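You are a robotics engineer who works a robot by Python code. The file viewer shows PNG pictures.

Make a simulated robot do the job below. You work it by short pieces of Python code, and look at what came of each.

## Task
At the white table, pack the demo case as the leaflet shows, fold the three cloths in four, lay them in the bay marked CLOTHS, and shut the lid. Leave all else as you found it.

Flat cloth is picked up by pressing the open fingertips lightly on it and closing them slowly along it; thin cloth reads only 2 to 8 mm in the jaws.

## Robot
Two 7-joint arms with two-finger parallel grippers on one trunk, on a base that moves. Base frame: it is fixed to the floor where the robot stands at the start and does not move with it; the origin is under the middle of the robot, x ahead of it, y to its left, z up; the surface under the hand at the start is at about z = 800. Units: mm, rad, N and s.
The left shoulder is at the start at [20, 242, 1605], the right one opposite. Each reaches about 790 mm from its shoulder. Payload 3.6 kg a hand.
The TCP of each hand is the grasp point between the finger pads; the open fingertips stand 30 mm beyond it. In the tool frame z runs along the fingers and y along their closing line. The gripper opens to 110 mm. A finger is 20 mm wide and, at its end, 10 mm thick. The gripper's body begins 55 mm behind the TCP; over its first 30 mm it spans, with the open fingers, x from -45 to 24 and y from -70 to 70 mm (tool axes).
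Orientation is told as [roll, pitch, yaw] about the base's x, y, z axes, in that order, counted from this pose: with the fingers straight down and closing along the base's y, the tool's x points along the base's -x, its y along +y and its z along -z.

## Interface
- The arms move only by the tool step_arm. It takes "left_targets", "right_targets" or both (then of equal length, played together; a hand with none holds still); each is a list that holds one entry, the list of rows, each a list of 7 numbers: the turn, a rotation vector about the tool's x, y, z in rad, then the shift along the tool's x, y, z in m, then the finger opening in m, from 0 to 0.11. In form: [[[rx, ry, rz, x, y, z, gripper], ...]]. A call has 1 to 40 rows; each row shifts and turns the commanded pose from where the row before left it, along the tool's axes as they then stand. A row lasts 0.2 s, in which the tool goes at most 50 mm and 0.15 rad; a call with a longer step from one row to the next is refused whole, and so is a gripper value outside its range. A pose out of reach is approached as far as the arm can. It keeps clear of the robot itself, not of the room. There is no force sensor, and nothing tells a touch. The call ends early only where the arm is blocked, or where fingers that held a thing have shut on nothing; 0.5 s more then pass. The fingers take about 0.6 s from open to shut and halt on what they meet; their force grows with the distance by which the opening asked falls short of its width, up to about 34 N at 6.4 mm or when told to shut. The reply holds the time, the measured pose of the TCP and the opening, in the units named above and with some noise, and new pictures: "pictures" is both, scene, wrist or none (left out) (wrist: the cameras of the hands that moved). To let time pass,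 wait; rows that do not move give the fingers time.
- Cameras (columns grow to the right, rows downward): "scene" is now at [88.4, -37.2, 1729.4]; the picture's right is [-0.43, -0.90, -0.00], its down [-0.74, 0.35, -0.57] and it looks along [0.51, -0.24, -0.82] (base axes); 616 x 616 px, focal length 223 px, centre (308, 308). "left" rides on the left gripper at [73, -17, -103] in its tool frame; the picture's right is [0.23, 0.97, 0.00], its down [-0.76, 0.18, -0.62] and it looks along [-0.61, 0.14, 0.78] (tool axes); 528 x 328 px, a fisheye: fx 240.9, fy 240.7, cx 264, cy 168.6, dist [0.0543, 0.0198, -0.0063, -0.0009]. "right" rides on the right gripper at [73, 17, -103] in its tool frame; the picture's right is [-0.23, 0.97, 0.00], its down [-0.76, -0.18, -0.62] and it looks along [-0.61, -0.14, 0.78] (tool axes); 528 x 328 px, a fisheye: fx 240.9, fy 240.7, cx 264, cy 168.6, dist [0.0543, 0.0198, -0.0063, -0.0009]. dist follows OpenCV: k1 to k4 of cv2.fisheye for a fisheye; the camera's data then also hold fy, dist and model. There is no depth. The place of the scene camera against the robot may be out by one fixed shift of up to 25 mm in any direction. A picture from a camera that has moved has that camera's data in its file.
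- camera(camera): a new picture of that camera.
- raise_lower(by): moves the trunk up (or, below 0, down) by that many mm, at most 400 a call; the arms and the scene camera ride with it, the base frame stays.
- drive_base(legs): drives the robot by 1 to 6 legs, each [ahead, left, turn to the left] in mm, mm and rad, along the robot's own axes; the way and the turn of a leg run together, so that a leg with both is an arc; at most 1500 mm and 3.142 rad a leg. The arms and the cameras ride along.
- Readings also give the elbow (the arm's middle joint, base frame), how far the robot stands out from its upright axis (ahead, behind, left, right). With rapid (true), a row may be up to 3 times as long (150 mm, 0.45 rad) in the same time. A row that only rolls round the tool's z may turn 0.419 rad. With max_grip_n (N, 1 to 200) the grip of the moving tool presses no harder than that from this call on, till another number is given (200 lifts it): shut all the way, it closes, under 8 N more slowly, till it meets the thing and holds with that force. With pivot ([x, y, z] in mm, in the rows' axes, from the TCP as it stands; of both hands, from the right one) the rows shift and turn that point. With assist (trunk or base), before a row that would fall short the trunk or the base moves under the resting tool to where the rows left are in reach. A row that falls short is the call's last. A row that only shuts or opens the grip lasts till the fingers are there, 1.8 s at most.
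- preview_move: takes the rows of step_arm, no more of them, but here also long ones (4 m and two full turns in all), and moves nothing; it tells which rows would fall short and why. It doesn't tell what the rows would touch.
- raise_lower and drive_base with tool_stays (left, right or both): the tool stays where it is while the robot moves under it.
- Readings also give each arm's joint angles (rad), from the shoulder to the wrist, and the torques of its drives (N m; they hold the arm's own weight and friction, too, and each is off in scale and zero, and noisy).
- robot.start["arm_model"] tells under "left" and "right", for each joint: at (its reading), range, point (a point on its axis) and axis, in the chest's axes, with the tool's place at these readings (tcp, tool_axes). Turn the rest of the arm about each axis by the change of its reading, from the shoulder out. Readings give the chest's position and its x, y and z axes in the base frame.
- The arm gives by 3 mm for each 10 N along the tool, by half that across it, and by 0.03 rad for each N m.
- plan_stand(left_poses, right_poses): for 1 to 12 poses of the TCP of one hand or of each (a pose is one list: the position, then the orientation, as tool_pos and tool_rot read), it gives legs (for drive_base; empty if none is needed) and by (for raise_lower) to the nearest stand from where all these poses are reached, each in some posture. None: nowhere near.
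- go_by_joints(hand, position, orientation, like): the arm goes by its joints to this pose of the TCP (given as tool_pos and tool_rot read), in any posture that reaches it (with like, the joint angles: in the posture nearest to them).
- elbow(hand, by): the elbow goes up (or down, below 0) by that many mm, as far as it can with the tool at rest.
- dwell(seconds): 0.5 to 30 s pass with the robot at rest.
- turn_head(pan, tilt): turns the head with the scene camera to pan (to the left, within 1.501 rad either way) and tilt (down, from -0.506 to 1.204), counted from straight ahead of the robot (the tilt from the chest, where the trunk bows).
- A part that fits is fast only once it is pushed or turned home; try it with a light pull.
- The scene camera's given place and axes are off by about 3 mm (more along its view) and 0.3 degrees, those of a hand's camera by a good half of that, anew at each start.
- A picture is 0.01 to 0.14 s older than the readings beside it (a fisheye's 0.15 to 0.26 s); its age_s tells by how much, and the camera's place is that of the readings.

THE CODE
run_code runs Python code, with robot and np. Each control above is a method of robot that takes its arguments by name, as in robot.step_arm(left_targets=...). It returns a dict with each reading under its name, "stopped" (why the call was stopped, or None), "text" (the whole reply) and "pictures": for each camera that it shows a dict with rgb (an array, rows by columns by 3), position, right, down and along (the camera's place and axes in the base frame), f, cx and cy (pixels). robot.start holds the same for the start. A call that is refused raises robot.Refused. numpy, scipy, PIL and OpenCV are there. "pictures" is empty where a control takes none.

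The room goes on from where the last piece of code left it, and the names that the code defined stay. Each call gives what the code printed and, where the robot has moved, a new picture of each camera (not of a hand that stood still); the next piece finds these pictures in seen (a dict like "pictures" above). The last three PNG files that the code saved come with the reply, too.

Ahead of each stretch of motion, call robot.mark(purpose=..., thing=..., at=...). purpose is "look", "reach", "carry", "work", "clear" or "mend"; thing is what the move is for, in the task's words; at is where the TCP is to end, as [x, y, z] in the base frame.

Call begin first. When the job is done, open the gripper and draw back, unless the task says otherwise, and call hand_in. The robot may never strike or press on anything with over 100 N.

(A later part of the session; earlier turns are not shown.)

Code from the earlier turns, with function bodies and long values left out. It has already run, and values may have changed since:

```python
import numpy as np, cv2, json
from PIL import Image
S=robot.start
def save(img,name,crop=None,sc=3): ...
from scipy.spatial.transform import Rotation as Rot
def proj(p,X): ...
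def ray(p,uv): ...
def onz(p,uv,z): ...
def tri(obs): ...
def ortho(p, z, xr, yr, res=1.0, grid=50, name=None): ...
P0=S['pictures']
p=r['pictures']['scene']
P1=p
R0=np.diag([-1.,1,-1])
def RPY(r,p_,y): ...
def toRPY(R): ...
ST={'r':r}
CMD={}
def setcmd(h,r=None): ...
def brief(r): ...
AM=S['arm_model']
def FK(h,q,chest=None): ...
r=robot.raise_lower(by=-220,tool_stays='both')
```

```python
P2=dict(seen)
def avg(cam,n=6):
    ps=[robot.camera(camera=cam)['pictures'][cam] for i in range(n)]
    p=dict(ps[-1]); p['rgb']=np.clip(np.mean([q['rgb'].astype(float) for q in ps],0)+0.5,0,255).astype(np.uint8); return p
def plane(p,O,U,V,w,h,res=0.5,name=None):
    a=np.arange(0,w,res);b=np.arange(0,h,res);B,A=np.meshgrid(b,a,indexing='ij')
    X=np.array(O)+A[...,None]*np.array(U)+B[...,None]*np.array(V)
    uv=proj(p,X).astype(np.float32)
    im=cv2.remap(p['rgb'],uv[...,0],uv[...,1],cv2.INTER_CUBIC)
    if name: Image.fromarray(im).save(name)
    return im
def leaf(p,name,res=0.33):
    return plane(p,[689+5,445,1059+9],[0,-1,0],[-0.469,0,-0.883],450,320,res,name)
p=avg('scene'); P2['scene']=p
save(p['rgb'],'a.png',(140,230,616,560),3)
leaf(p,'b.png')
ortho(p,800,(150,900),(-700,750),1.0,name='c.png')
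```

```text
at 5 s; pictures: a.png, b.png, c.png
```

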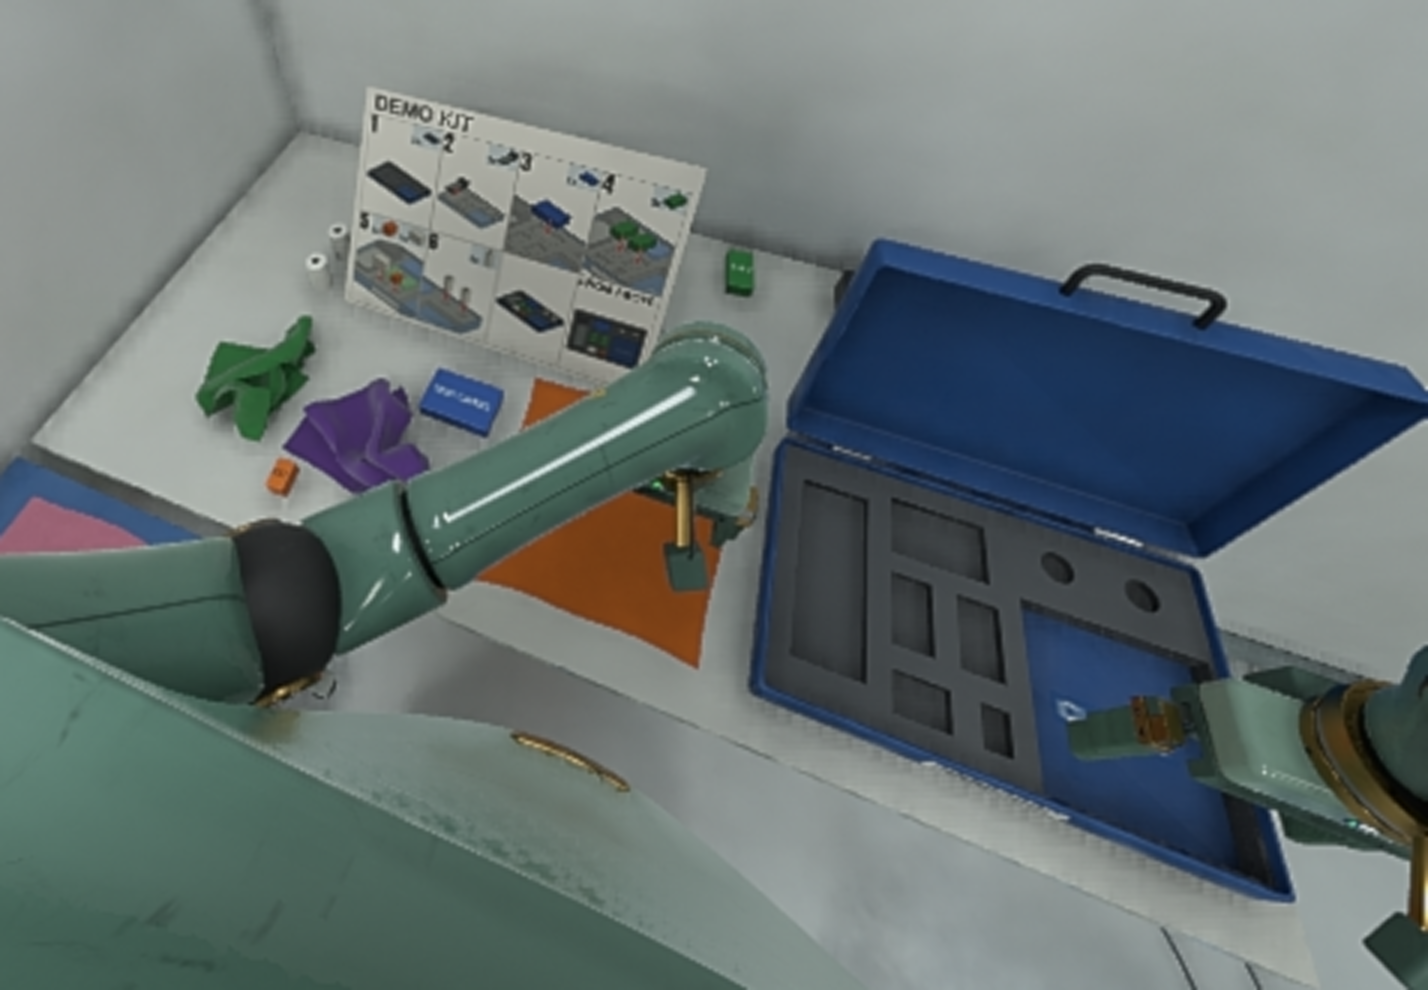

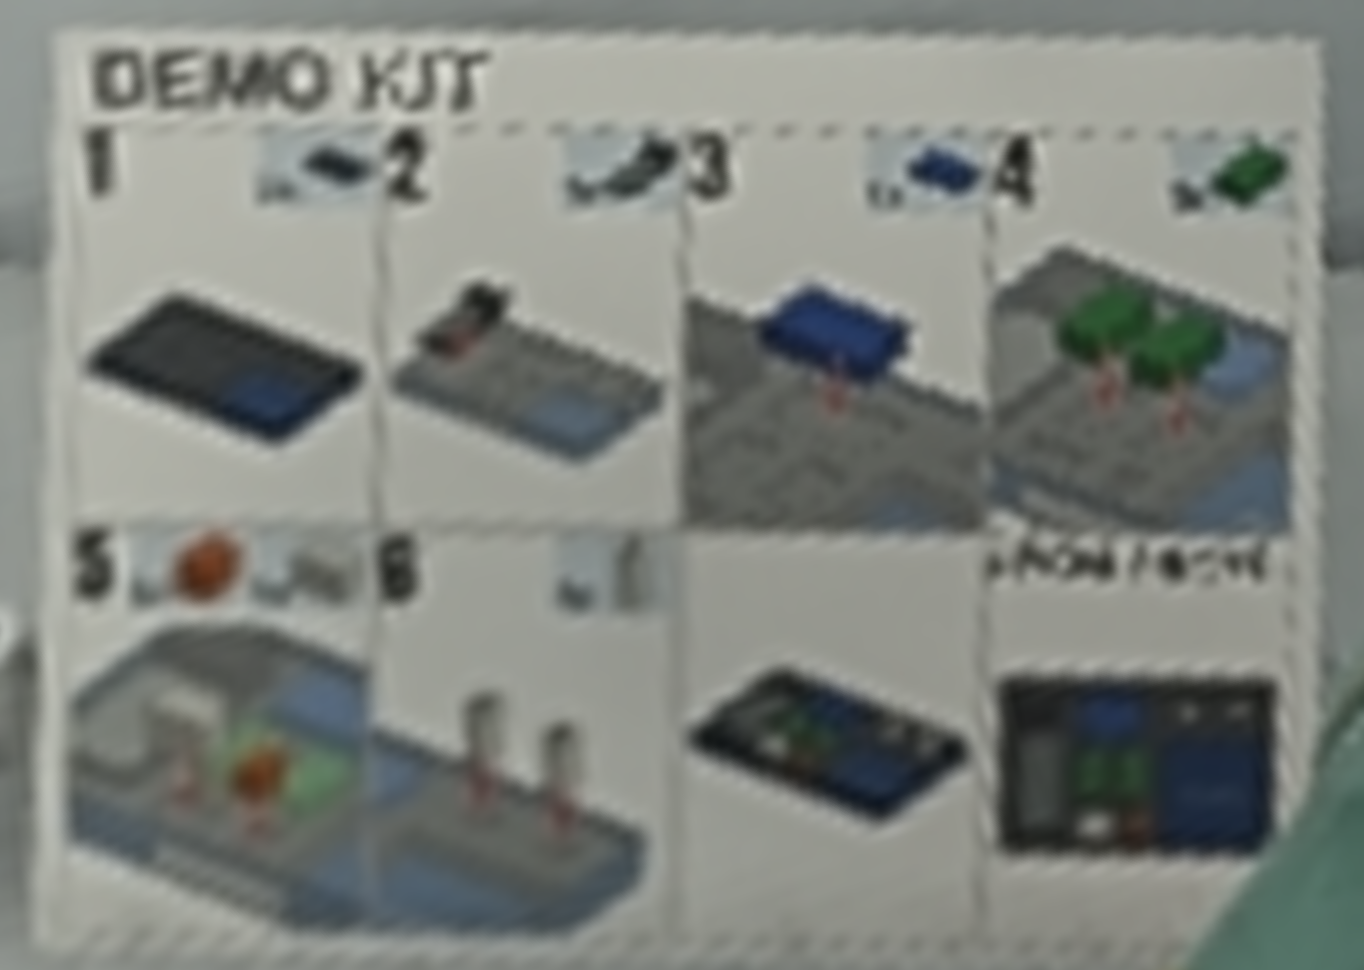

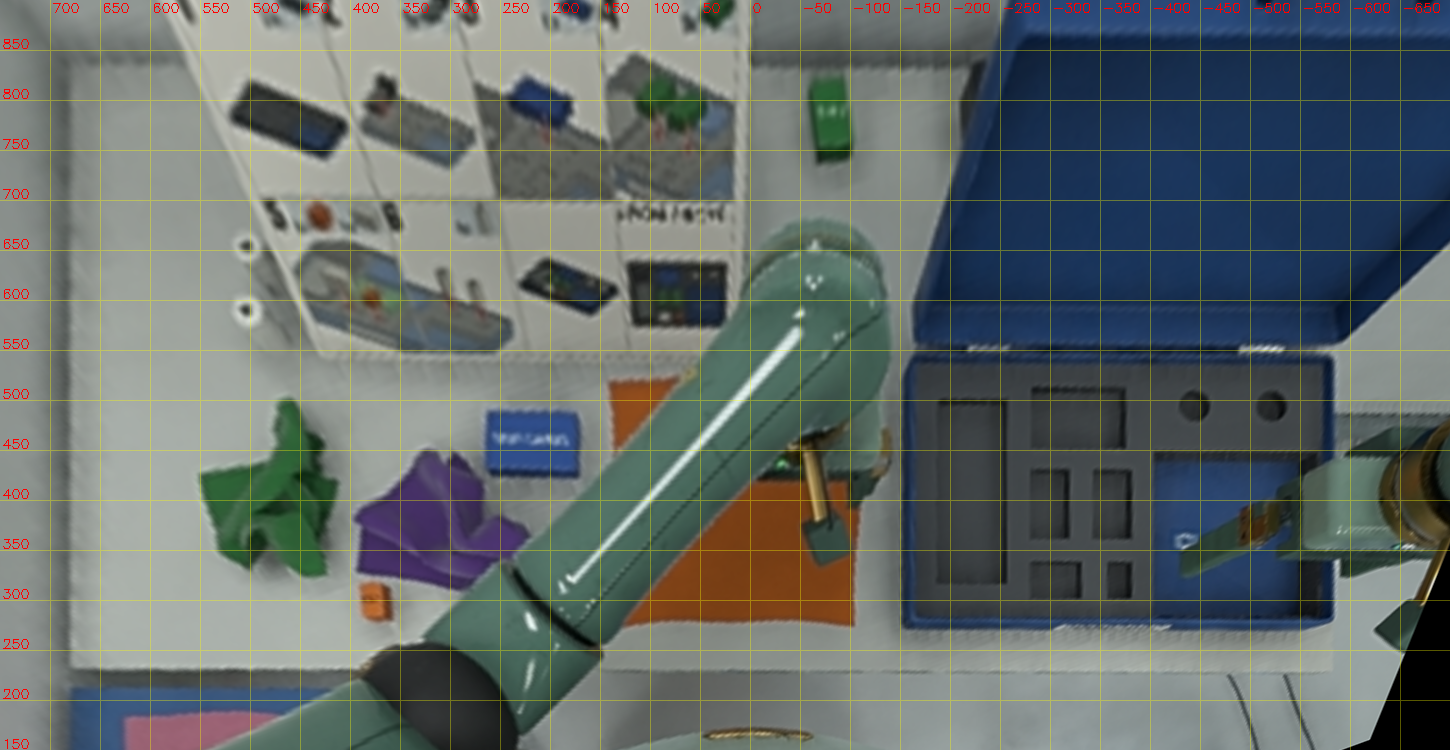

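```python
robot.mark(purpose="look",thing="missing parts of the demo kit",at=[347,-23,991])
r=robot.turn_head(pan=-1.1,tilt=0.75); ST['r']=r
p=avg('scene',3); PR=p
save(p['rgb'],'a.png',None,2)
ortho(p,0,(-700,1000),(-2200,200),2.0,grid=200,name='b.png')
```

```text
at 7 s; pictures: scene, a.png, b.png
```

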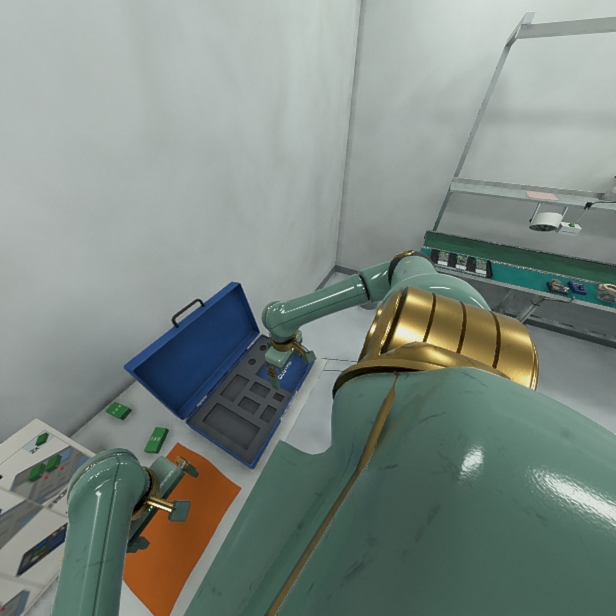

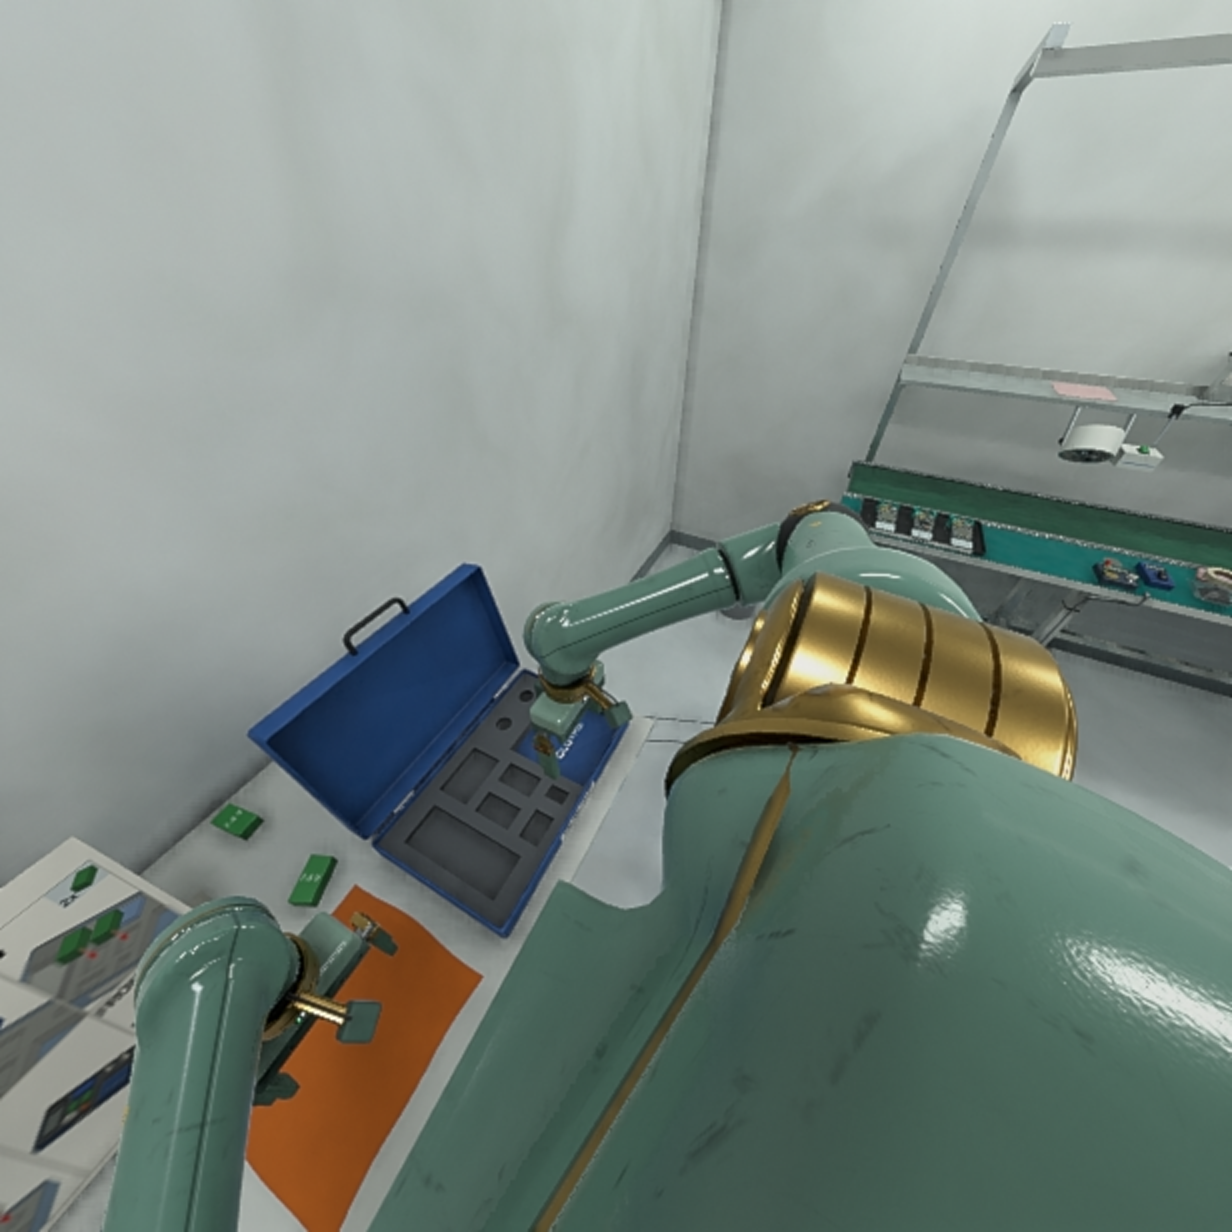

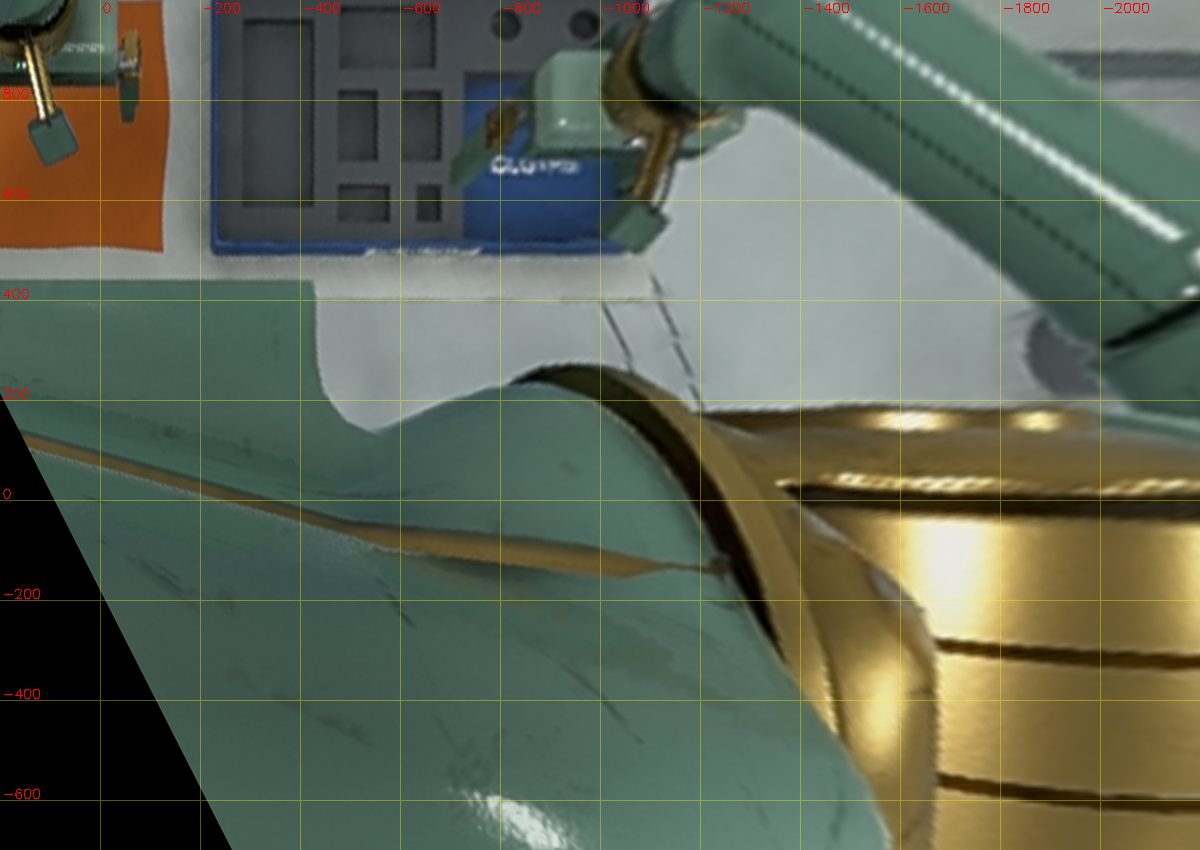

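```python
def mkrows(start,wps,v=45.,w=0.13):
    # wps: list of dict(p=,R=,g=,v=,n=)
    p0,Rc,g0=start; rows=[]; poses=[]
    for wp in wps:
        p1=np.array(wp.get('p',p0),float); R1=wp.get('R',Rc); g1=wp.get('g',g0)
        rv=Rot.from_matrix(Rc.T@R1).as_rotvec()
        n=wp.get('n') or int(max(1,np.ceil(np.linalg.norm(p1-p0)/wp.get('v',v)-1e-6),np.ceil(np.linalg.norm(rv)/wp.get('w',w)-1e-6)))
        Rs=Rc.copy(); dp=(p1-p0)/n
        for i in range(n):
            sh=Rc.T@dp/1000
            g=g0+(g1-g0)*(i+1)/n
            rows.append([*map(float,rv/n),*map(float,sh),float(np.clip(g,0,0.11))])
            Rc=Rs@Rot.from_rotvec(rv*(i+1)/n).as_matrix()
            poses.append([p0+dp*(i+1),Rc,g])
        p0=p1; g0=g1
    return rows,poses
def prep(left=None,right=None):
    out={};ps={}
    for h,w in (('left',left),('right',right)):
        if w: out[h],ps[h]=mkrows(CMD[h],w)
    n=max(len(x) for x in out.values())
    for h in out:
        while len(out[h])<n:
            out[h].append([0,0,0,0,0,0,out[h][-1][6]]); ps[h].append(ps[h][-1])
    return out,ps,n
def prev(left=None,right=None,**kw):
    out,ps,n=prep(left,right)
    r=robot.preview_move(**{h+'_targets':[out[h][:40]] for h in out},**kw)
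    print(n,'rows:',r['text']); return r
def go(left=None,right=None,pictures='none',quiet=False,**kw):
    out,ps,n=prep(left,right)
    for i in range(0,n,40):
        r=robot.step_arm(**{h+'_targets':[out[h][i:i+40]] for h in out},pictures=pictures,**kw)
        ST['r']=r
        bad=r['stopped'] or 'out of reach' in r['text'] or 'short' in r['text']
        for h in out:
            CMD[h]=list(ps[h][min(i+40,n)-1])
        if bad:
            print('!!',r['text'])
            for h in out:
                g=CMD[h][2]; setcmd(h,r); CMD[h][2]=g
            ST['bad']=True
            return r
    ST['bad']=False
    if not quiet:
        for h in out:
            e=np.array(r[h+'_tool_pos'])-CMD[h][0]; er=Rot.from_matrix(RPY(*r[h+'_tool_rot'])@CMD[h][1].T).as_rotvec()
            print(h,np.round(r[h+'_tool_pos'],1),np.round(r[h+'_tool_rot'],3),'err',e.round(1),er.round(3),'op',r[h+'_opening'],'q',np.round(r[h+'_joint angles'],2),'el',np.round(r[h+'_elbow']))
    return r
setcmd('left');setcmd('right')
def camfor(h,pos,R):
    c=dict(P0[h]); 
    if h=='left': o=[73,-17,-103]
    else: o=[73,17,-103]
    Rs=RPY(*S[h+'_tool_rot'])
    c['position']=np.array(pos)+R@Rs.T@(P0[h]['position']-np.array(S[h+'_tool_pos']))
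    for k in ('right','down','along'): c[k]=R@Rs.T@P0[h][k]
    return c
LC=np.array([[689,432,1059],[689,12,1059],[550,12,797],[550,432,797],[620,222,928],[780,-250,810],[700,-400,810]])
for pos,pit,yaw in (([500,200,1030],-0.75,0),([480,200,1040],-0.75,-0.1),([500,130,1030],-0.75,-0.15)):
    R=RPY(0,pit,yaw); print(R[:,2].round(2)); c=camfor('left',pos,R); print(c['position'].round(),proj(c,LC).round().tolist())
prev(left=[dict(p=[500,200,1030],R=RPY(0,-0.75,0))])
```

```text
[ 0.68  0.   -0.73]
[ 376.  184. 1055.] [[387.0, 226.0], [100.0, 179.0], [129.0, -56.0], [450.0, 33.0], [279.0, 93.0], [54.0, 46.0], [-12.0, 27.0]]
[ 0.68 -0.07 -0.73]
[ 355.  196. 1065.] [[399.0, 221.0], [126.0, 178.0], [145.0, -36.0], [453.0, 28.0], [288.0, 95.0], [81.0, 58.0], [18.0, 42.0]]
[ 0.67 -0.1  -0.73]
[ 375.  132. 1055.] [[450.0, 232.0], [171.0, 194.0], [193.0, -41.0], [506.0, 39.0], [354.0, 106.0], [107.0, 62.0], [39.0, 45.0]]
7 rows: every row is in reach
at 7 s; pictures: scene
```

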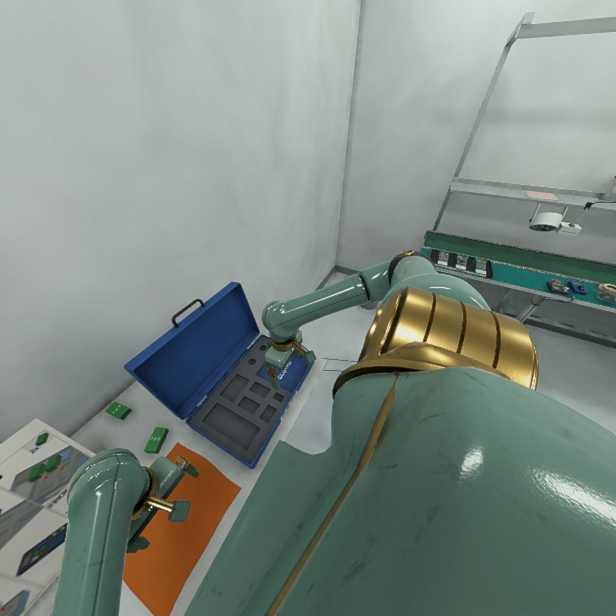

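```python
robot.mark(purpose="look",thing="leaflet",at=[485,200,1030])
r=go(left=[dict(p=[485,200,1030],R=RPY(0,-0.72,-0.1))])
r=robot.turn_head(pan=0.1,tilt=0.9); ST['r']=r
pl=avg('left',6); ps=avg('scene',4); P3={'left':pl,'scene':ps}
save(pl['rgb'][::-1,::-1].copy(),'a.png',None,3)
leaf(pl,'b.png')
save(ps['rgb'],'c.png',(100,220,616,560),3)
```

```text
left [ 485.3  200.6 1029.4] [-0.003 -0.721 -0.103] err [ 0.3  0.6 -0.6] [-0.002 -0.001 -0.005] op 109.9 q [ 0.36  0.6  -0.77  1.8   0.54 -1.26  1.11] el [ 138.  400. 1179.]
at 10 s; pictures: scene, left, a.png, b.png, c.png
```

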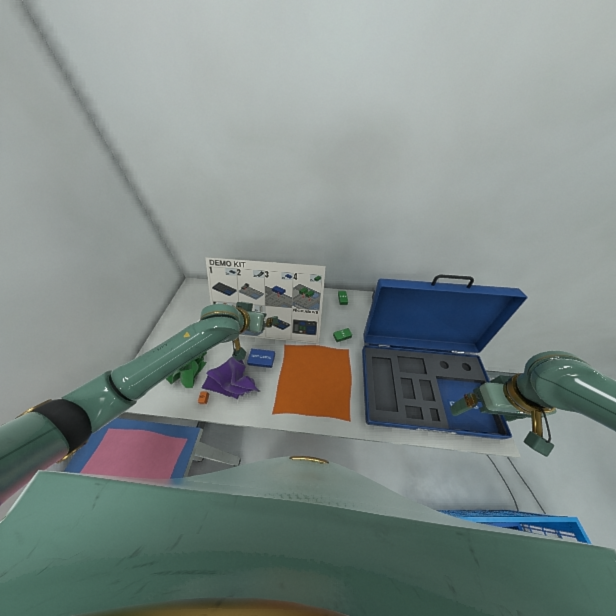

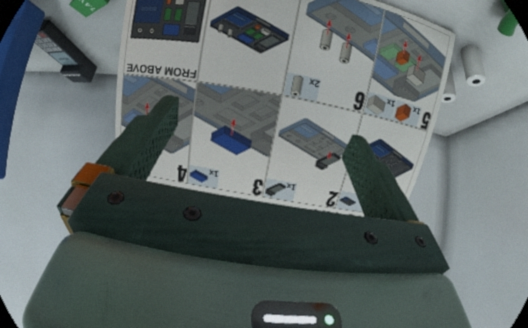

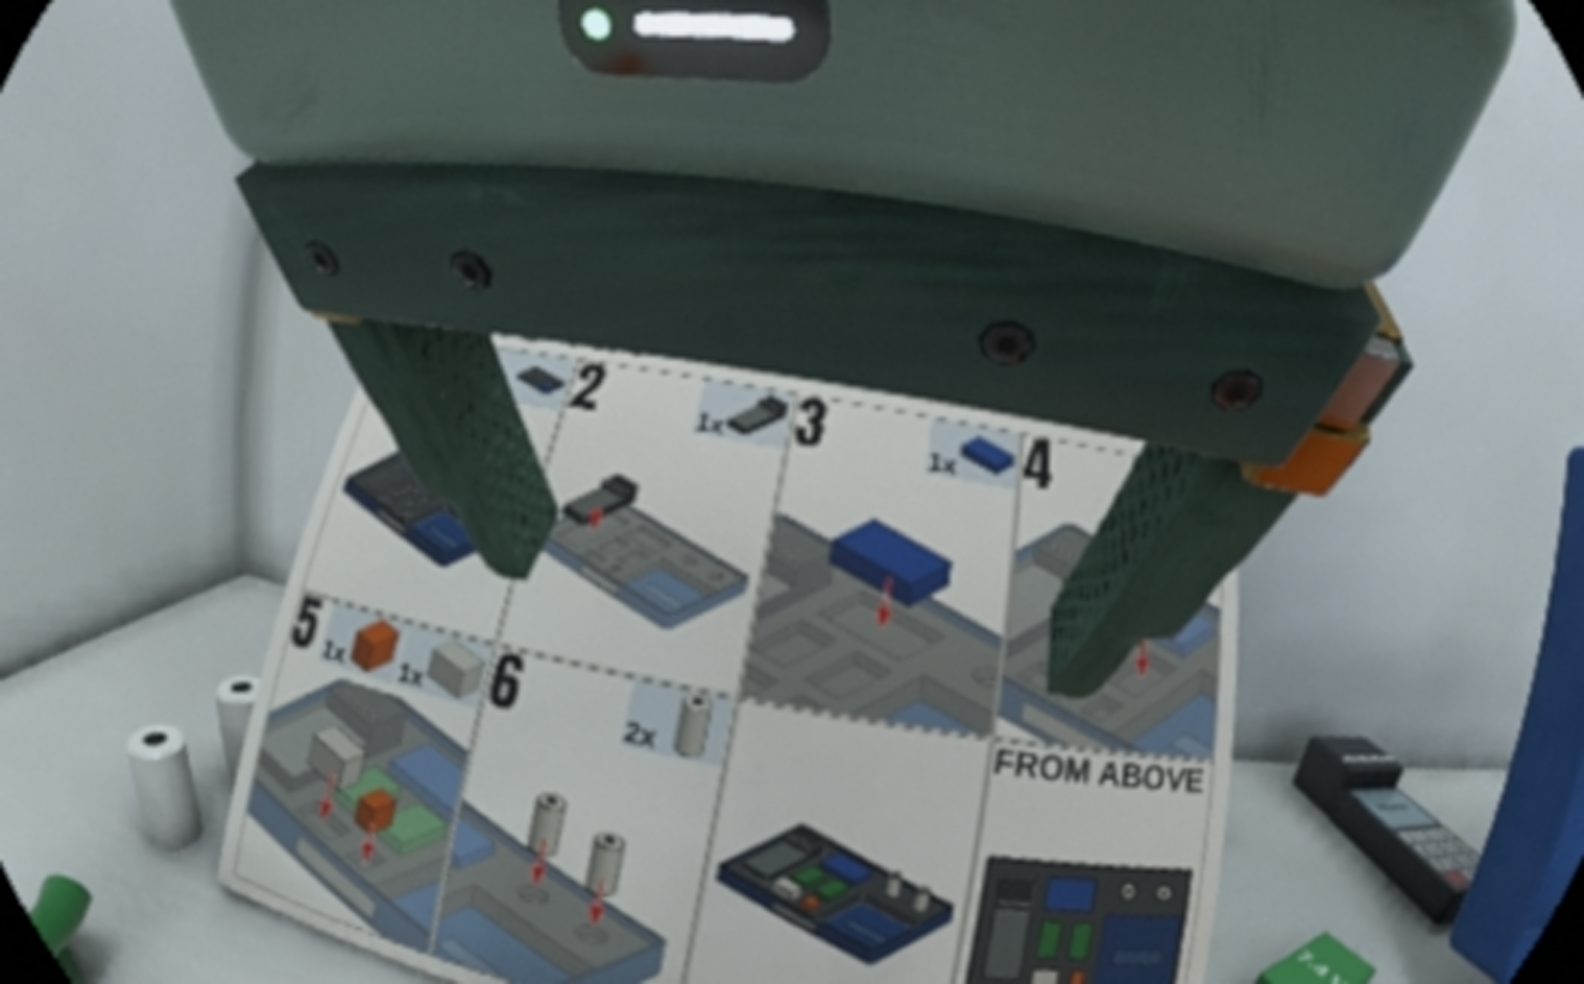

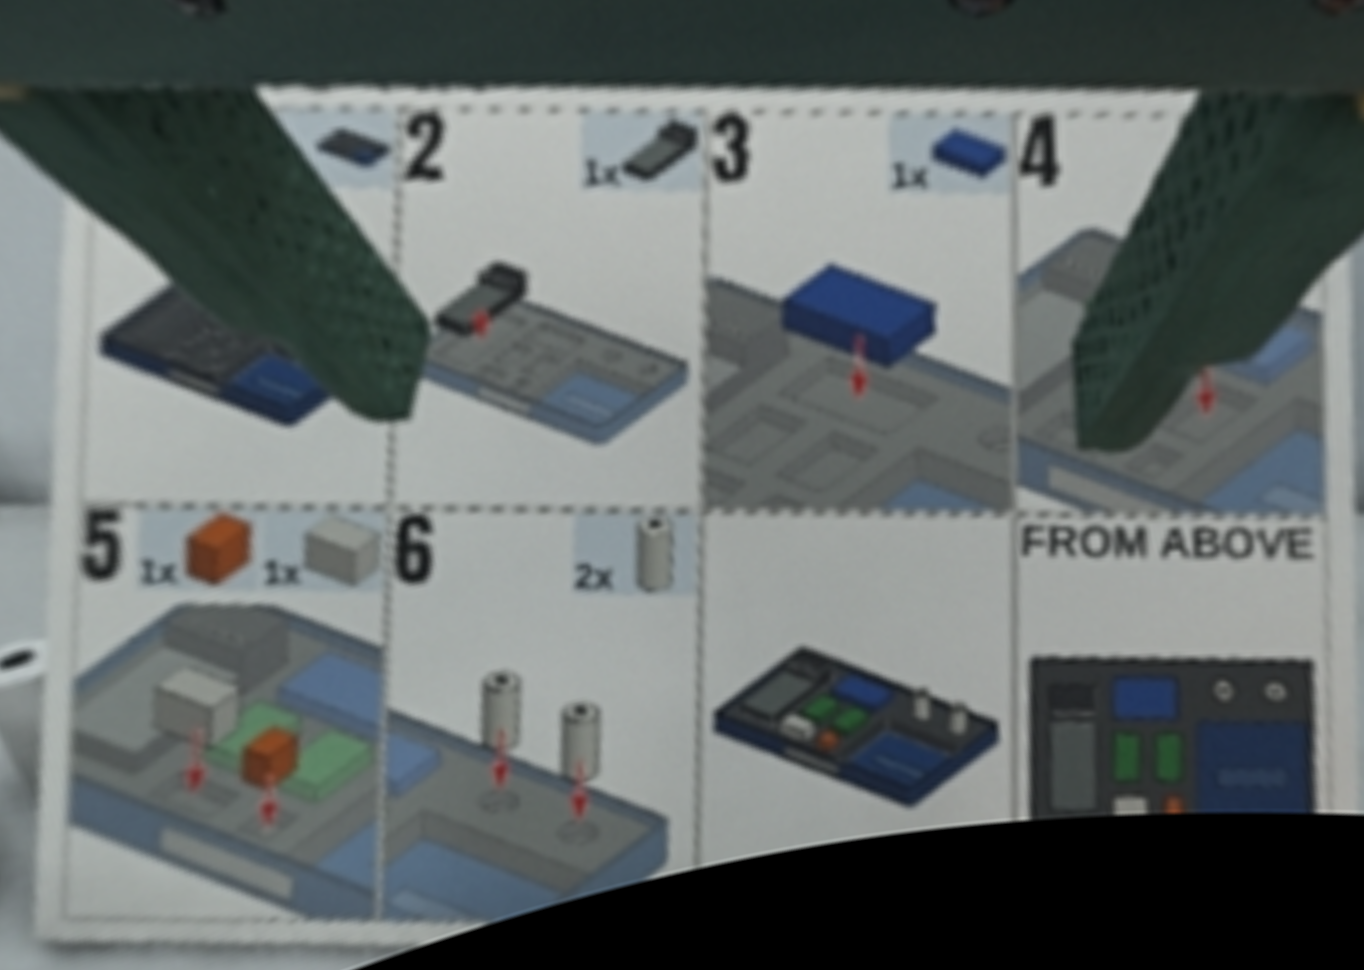

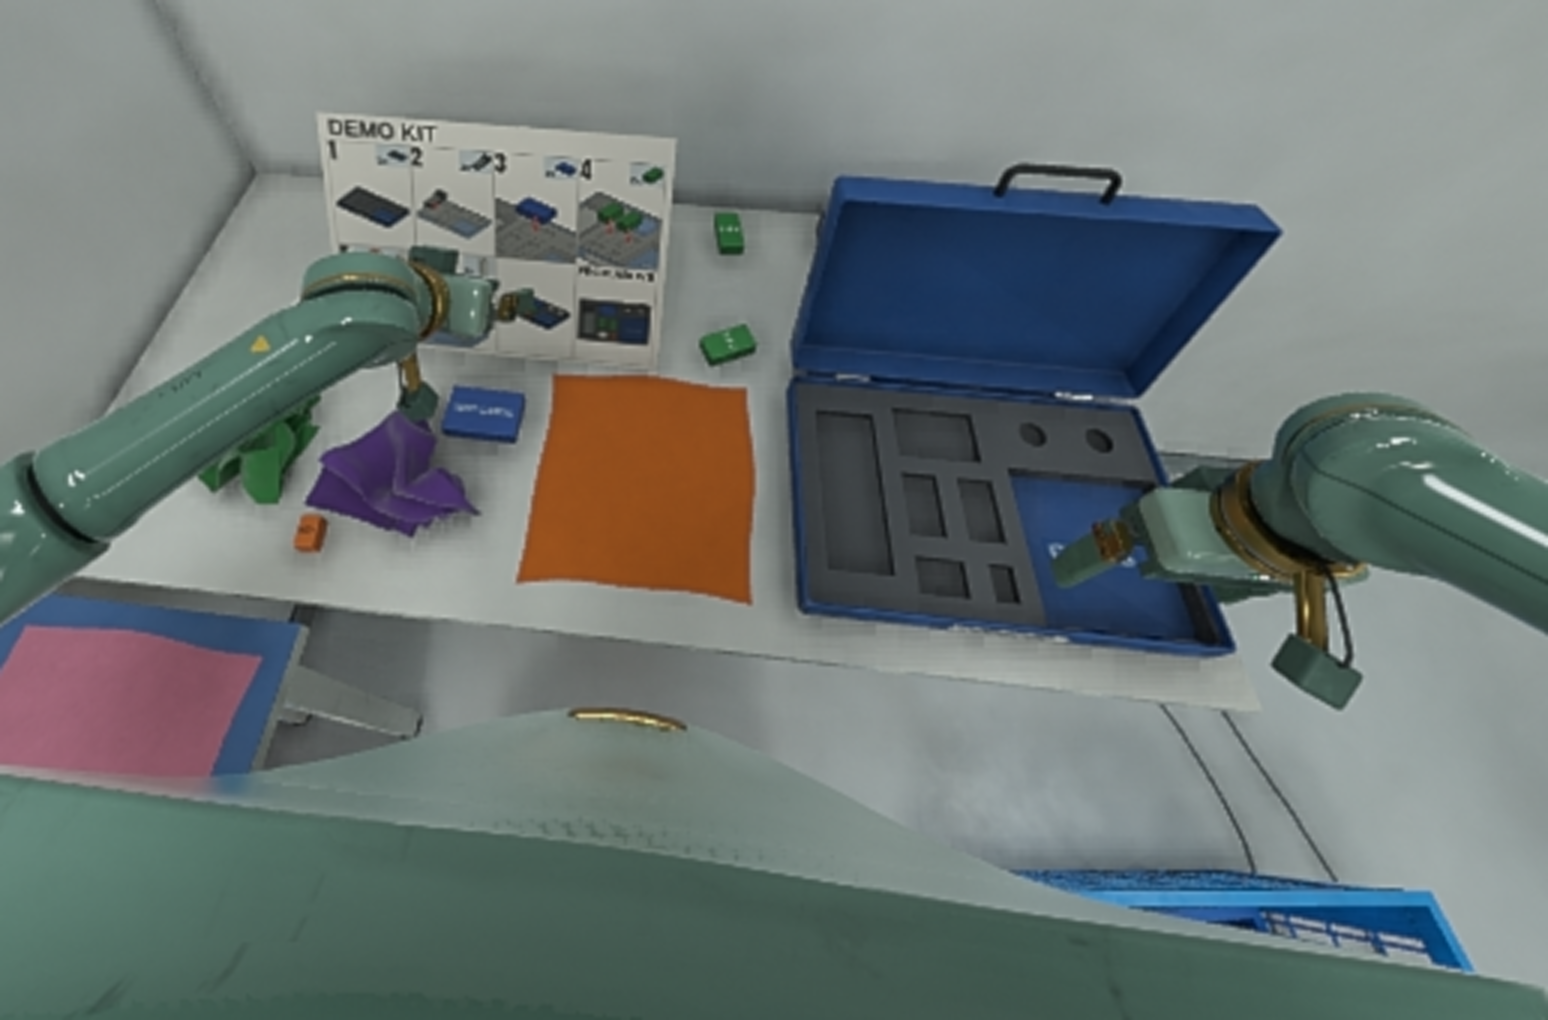

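```python
_proj=proj
def remap(p,X):
    uv=(proj(p,X)-0.5).astype(np.float32)
    return cv2.remap(p['rgb'],uv[...,0],uv[...,1],cv2.INTER_CUBIC)
def ortho(p,z,xr,yr,res=1.0,grid=50,name=None,gain=1.0,alpha=0.3):
    xs=np.arange(xr[1],xr[0],-res); ys=np.arange(yr[1],yr[0],-res)
    X,Y=np.meshgrid(xs,ys,indexing='ij')
    im=remap(p,np.stack([X,Y,np.full_like(X,z)],-1))
    if gain!=1: im=np.clip(255*(im/255.)**(1/gain),0,255).astype(np.uint8)
    if grid:
        ov=im.copy()
        gx=np.arange(np.ceil(xr[0]/grid)*grid,xr[1],grid); gy=np.arange(np.ceil(yr[0]/grid)*grid,yr[1],grid)
        for x in gx:
            r=int(round((xr[1]-x)/res)); cv2.line(ov,(0,r),(im.shape[1],r),(255,255,0),1)
        for y in gy:
            c=int(round((yr[1]-y)/res)); cv2.line(ov,(c,0),(c,im.shape[0]),(255,255,0),1)
        im=cv2.addWeighted(ov,alpha,im,1-alpha,0)
        for x in gx:
            r=int(round((xr[1]-x)/res)); cv2.putText(im,str(int(x)),(2,r-2),0,0.45,(255,0,0),1)
        for y in gy:
            c=int(round((yr[1]-y)/res)); cv2.putText(im,str(int(y)),(c+2,12),0,0.45,(255,0,0),1)
    if name: Image.fromarray(im).save(name)
    return im
fl=lambda X,Y:(528-X/3,328-Y/3)
print('term near-left-bottom',onz(pl,fl(1440,925),797),'far-left',onz(pl,fl(1297,782),797))
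print('wall line',onz(pl,fl(1250,762),797),onz(pl,fl(1480,770),797))
ortho(pl,797,(500,900),(-500,50),0.5,name='a.png')
ortho(P2['right'],824,(250,570),(-600,-130),0.33,grid=20,name='b.png',gain=1.5)
ortho(P0['right'],824,(250,570),(-600,-130),0.33,grid=20,name='c.png',gain=1.5)
```

```text
term near-left-bottom [ 631.11008588 -229.91551358  797.        ] far-left [ 806.70715075 -222.3453825   797.        ]
wall line [ 835.9163886  -191.78435564  797.        ] [ 833.83630419 -480.56246097  797.        ]
at 10 s; pictures: a.png, b.png, c.png
```

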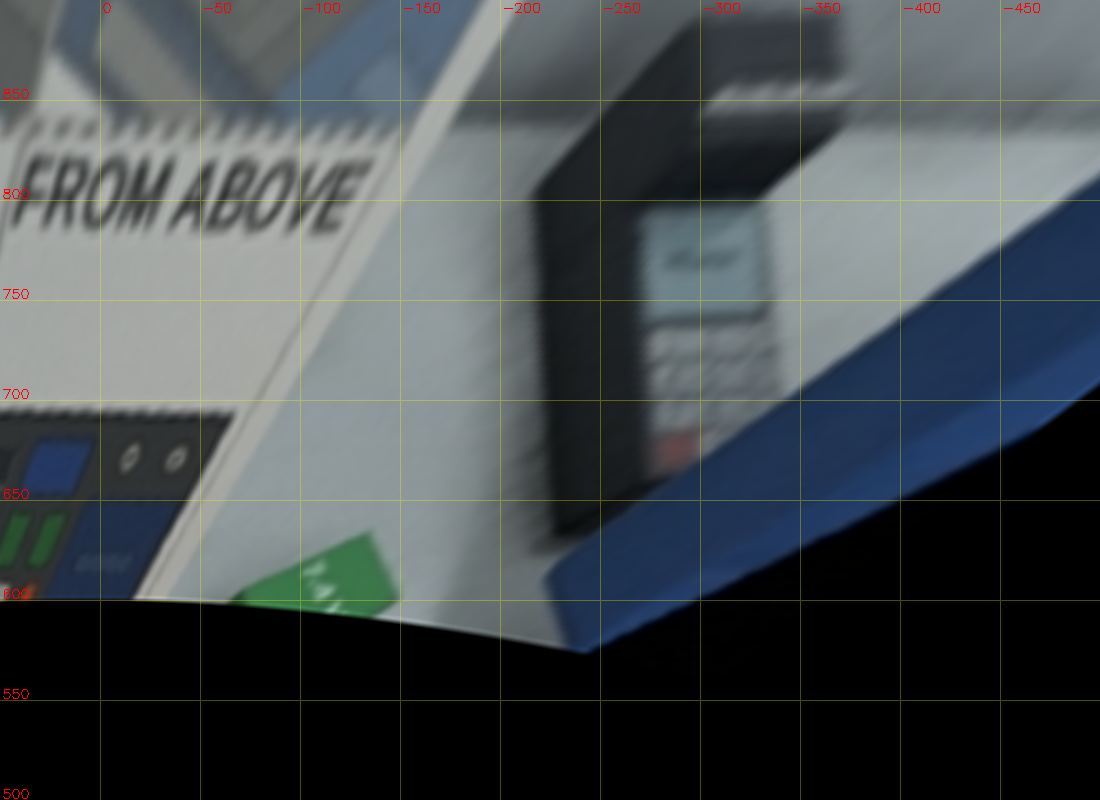

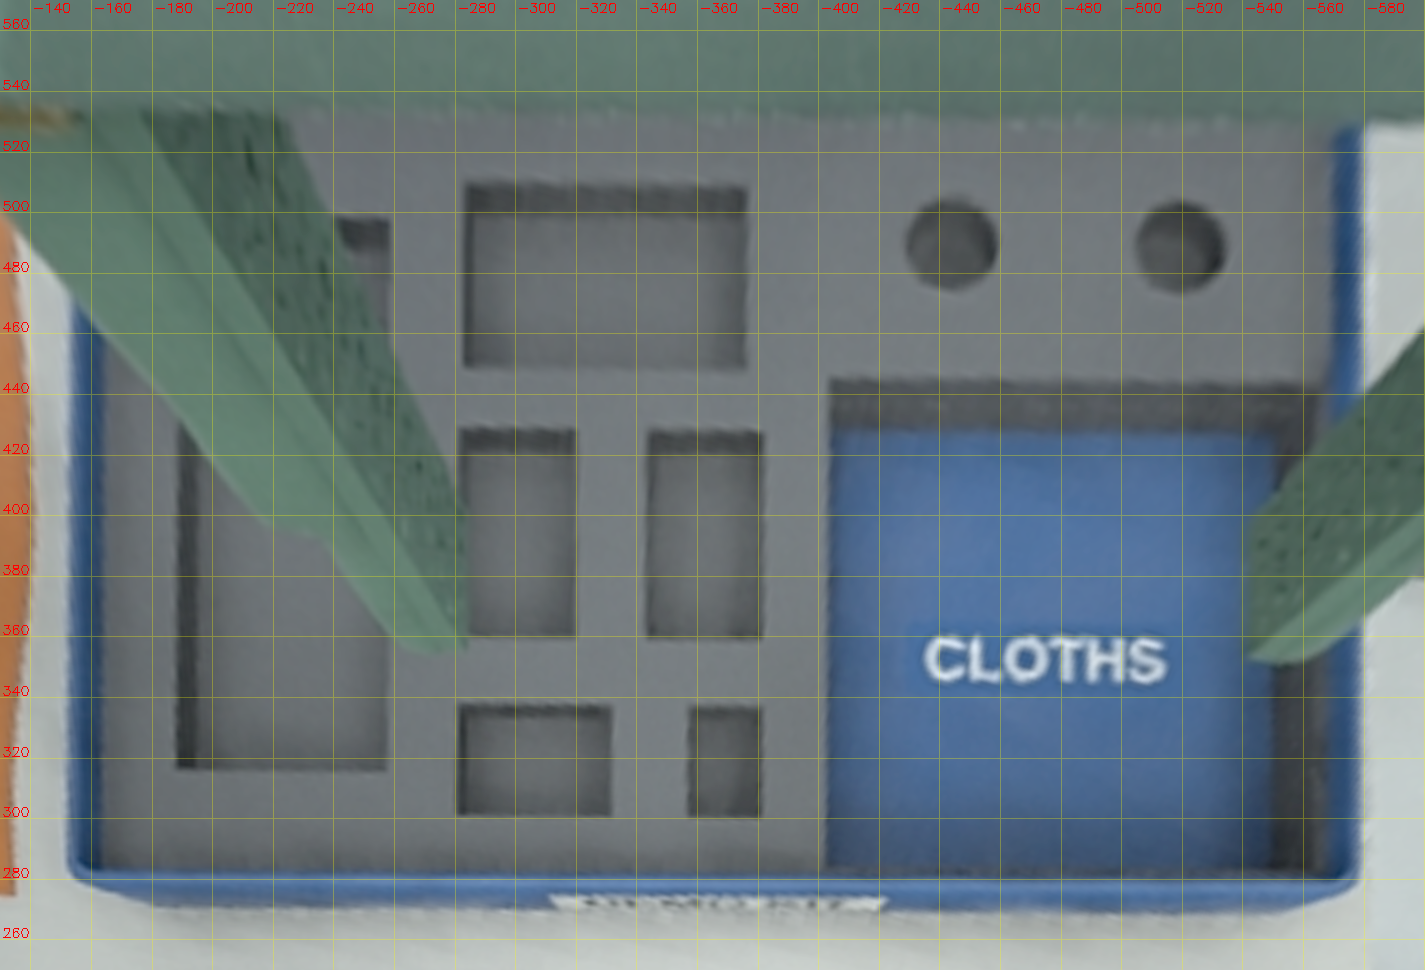

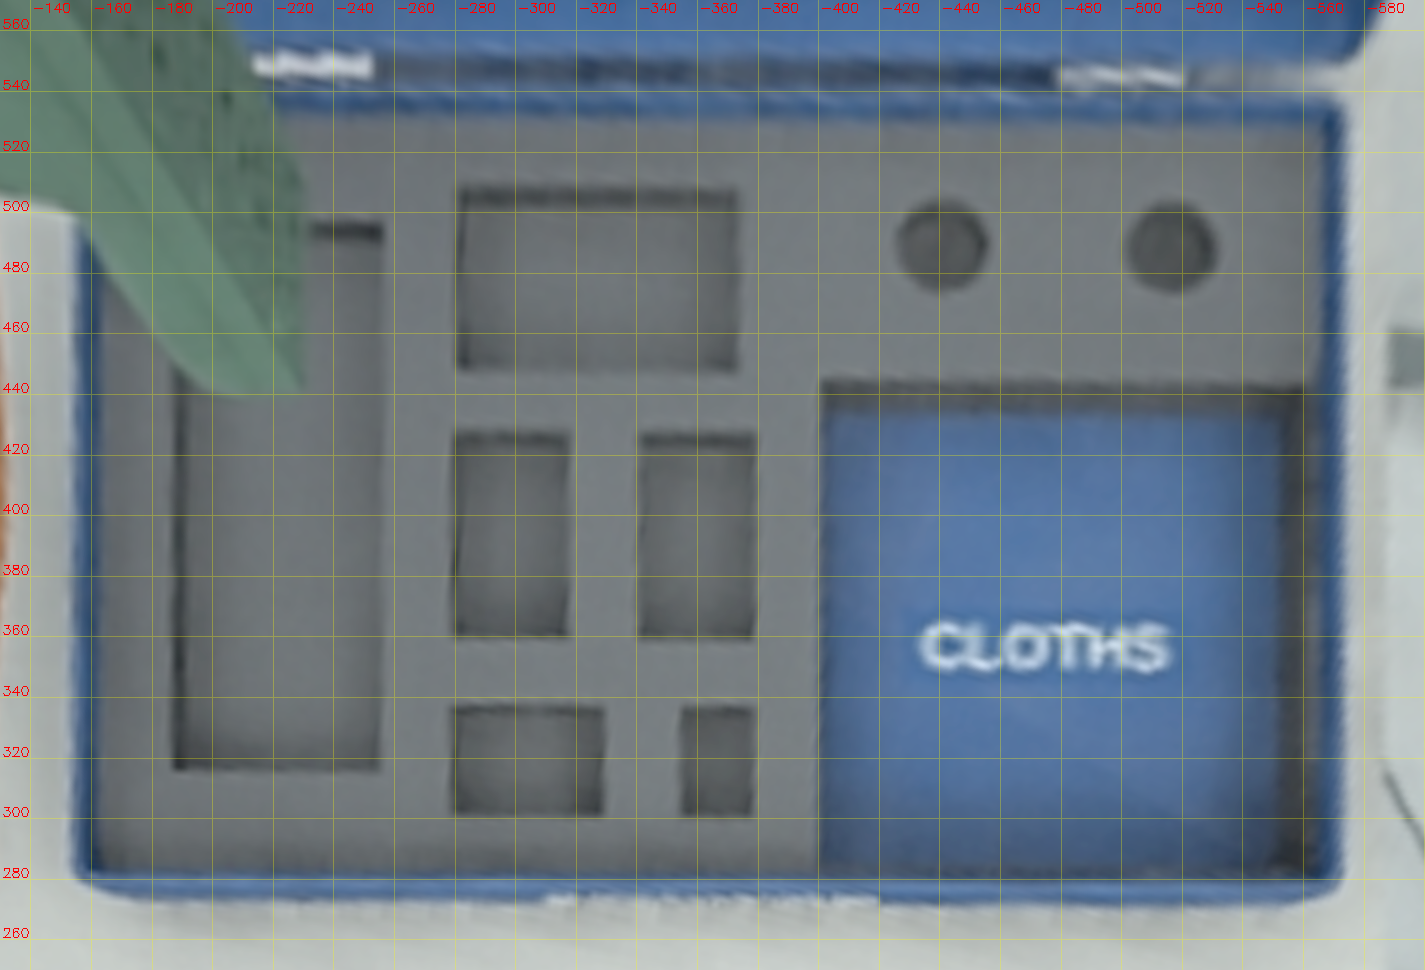

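```python
def zoom(p,crop,sc,name=None,gain=1.0,step=10,pts=None):
    x0,y0,x1,y1=crop
    im=cv2.resize(p['rgb'][y0:y1,x0:x1],None,fx=sc,fy=sc,interpolation=cv2.INTER_CUBIC)
    if gain!=1: im=np.clip(255*(im/255.)**(1/gain),0,255).astype(np.uint8)
    if step:
        for u in range((x0//step+1)*step,x1,step):
            cv2.line(im,(int((u-x0)*sc),0),(int((u-x0)*sc),8),(255,0,0),1); cv2.putText(im,str(u),(int((u-x0)*sc)-12,20),0,0.4,(255,0,0),1)
        for v in range((y0//step+1)*step,y1,step):
            cv2.line(im,(0,int((v-y0)*sc)),(8,int((v-y0)*sc)),(255,0,0),1); cv2.putText(im,str(v),(10,int((v-y0)*sc)+4),0,0.4,(255,0,0),1)
    if pts is not None:
        for seg in pts:
            uv=(proj(p,np.array(seg,float))-[x0,y0])*sc
            if uv.ndim==1: cv2.circle(im,tuple(np.round(uv).astype(int).tolist()),3,(255,0,255),-1)
            else: cv2.polylines(im,[np.round(uv*16).astype(np.int32)],False,(255,255,0),1,cv2.LINE_AA,4)
    if name: Image.fromarray(im).save(name)
    return im
zoom(P3['scene'],(350,260,540,450),7,'a.png',1.5)
zoom(PR,(110,270,330,480),6,'b.png',1.5)
zoom(P0['left'],(0,60,200,260),6,'c.png',1.5)
```

```text
at 10 s; pictures: a.png, b.png, c.png
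```

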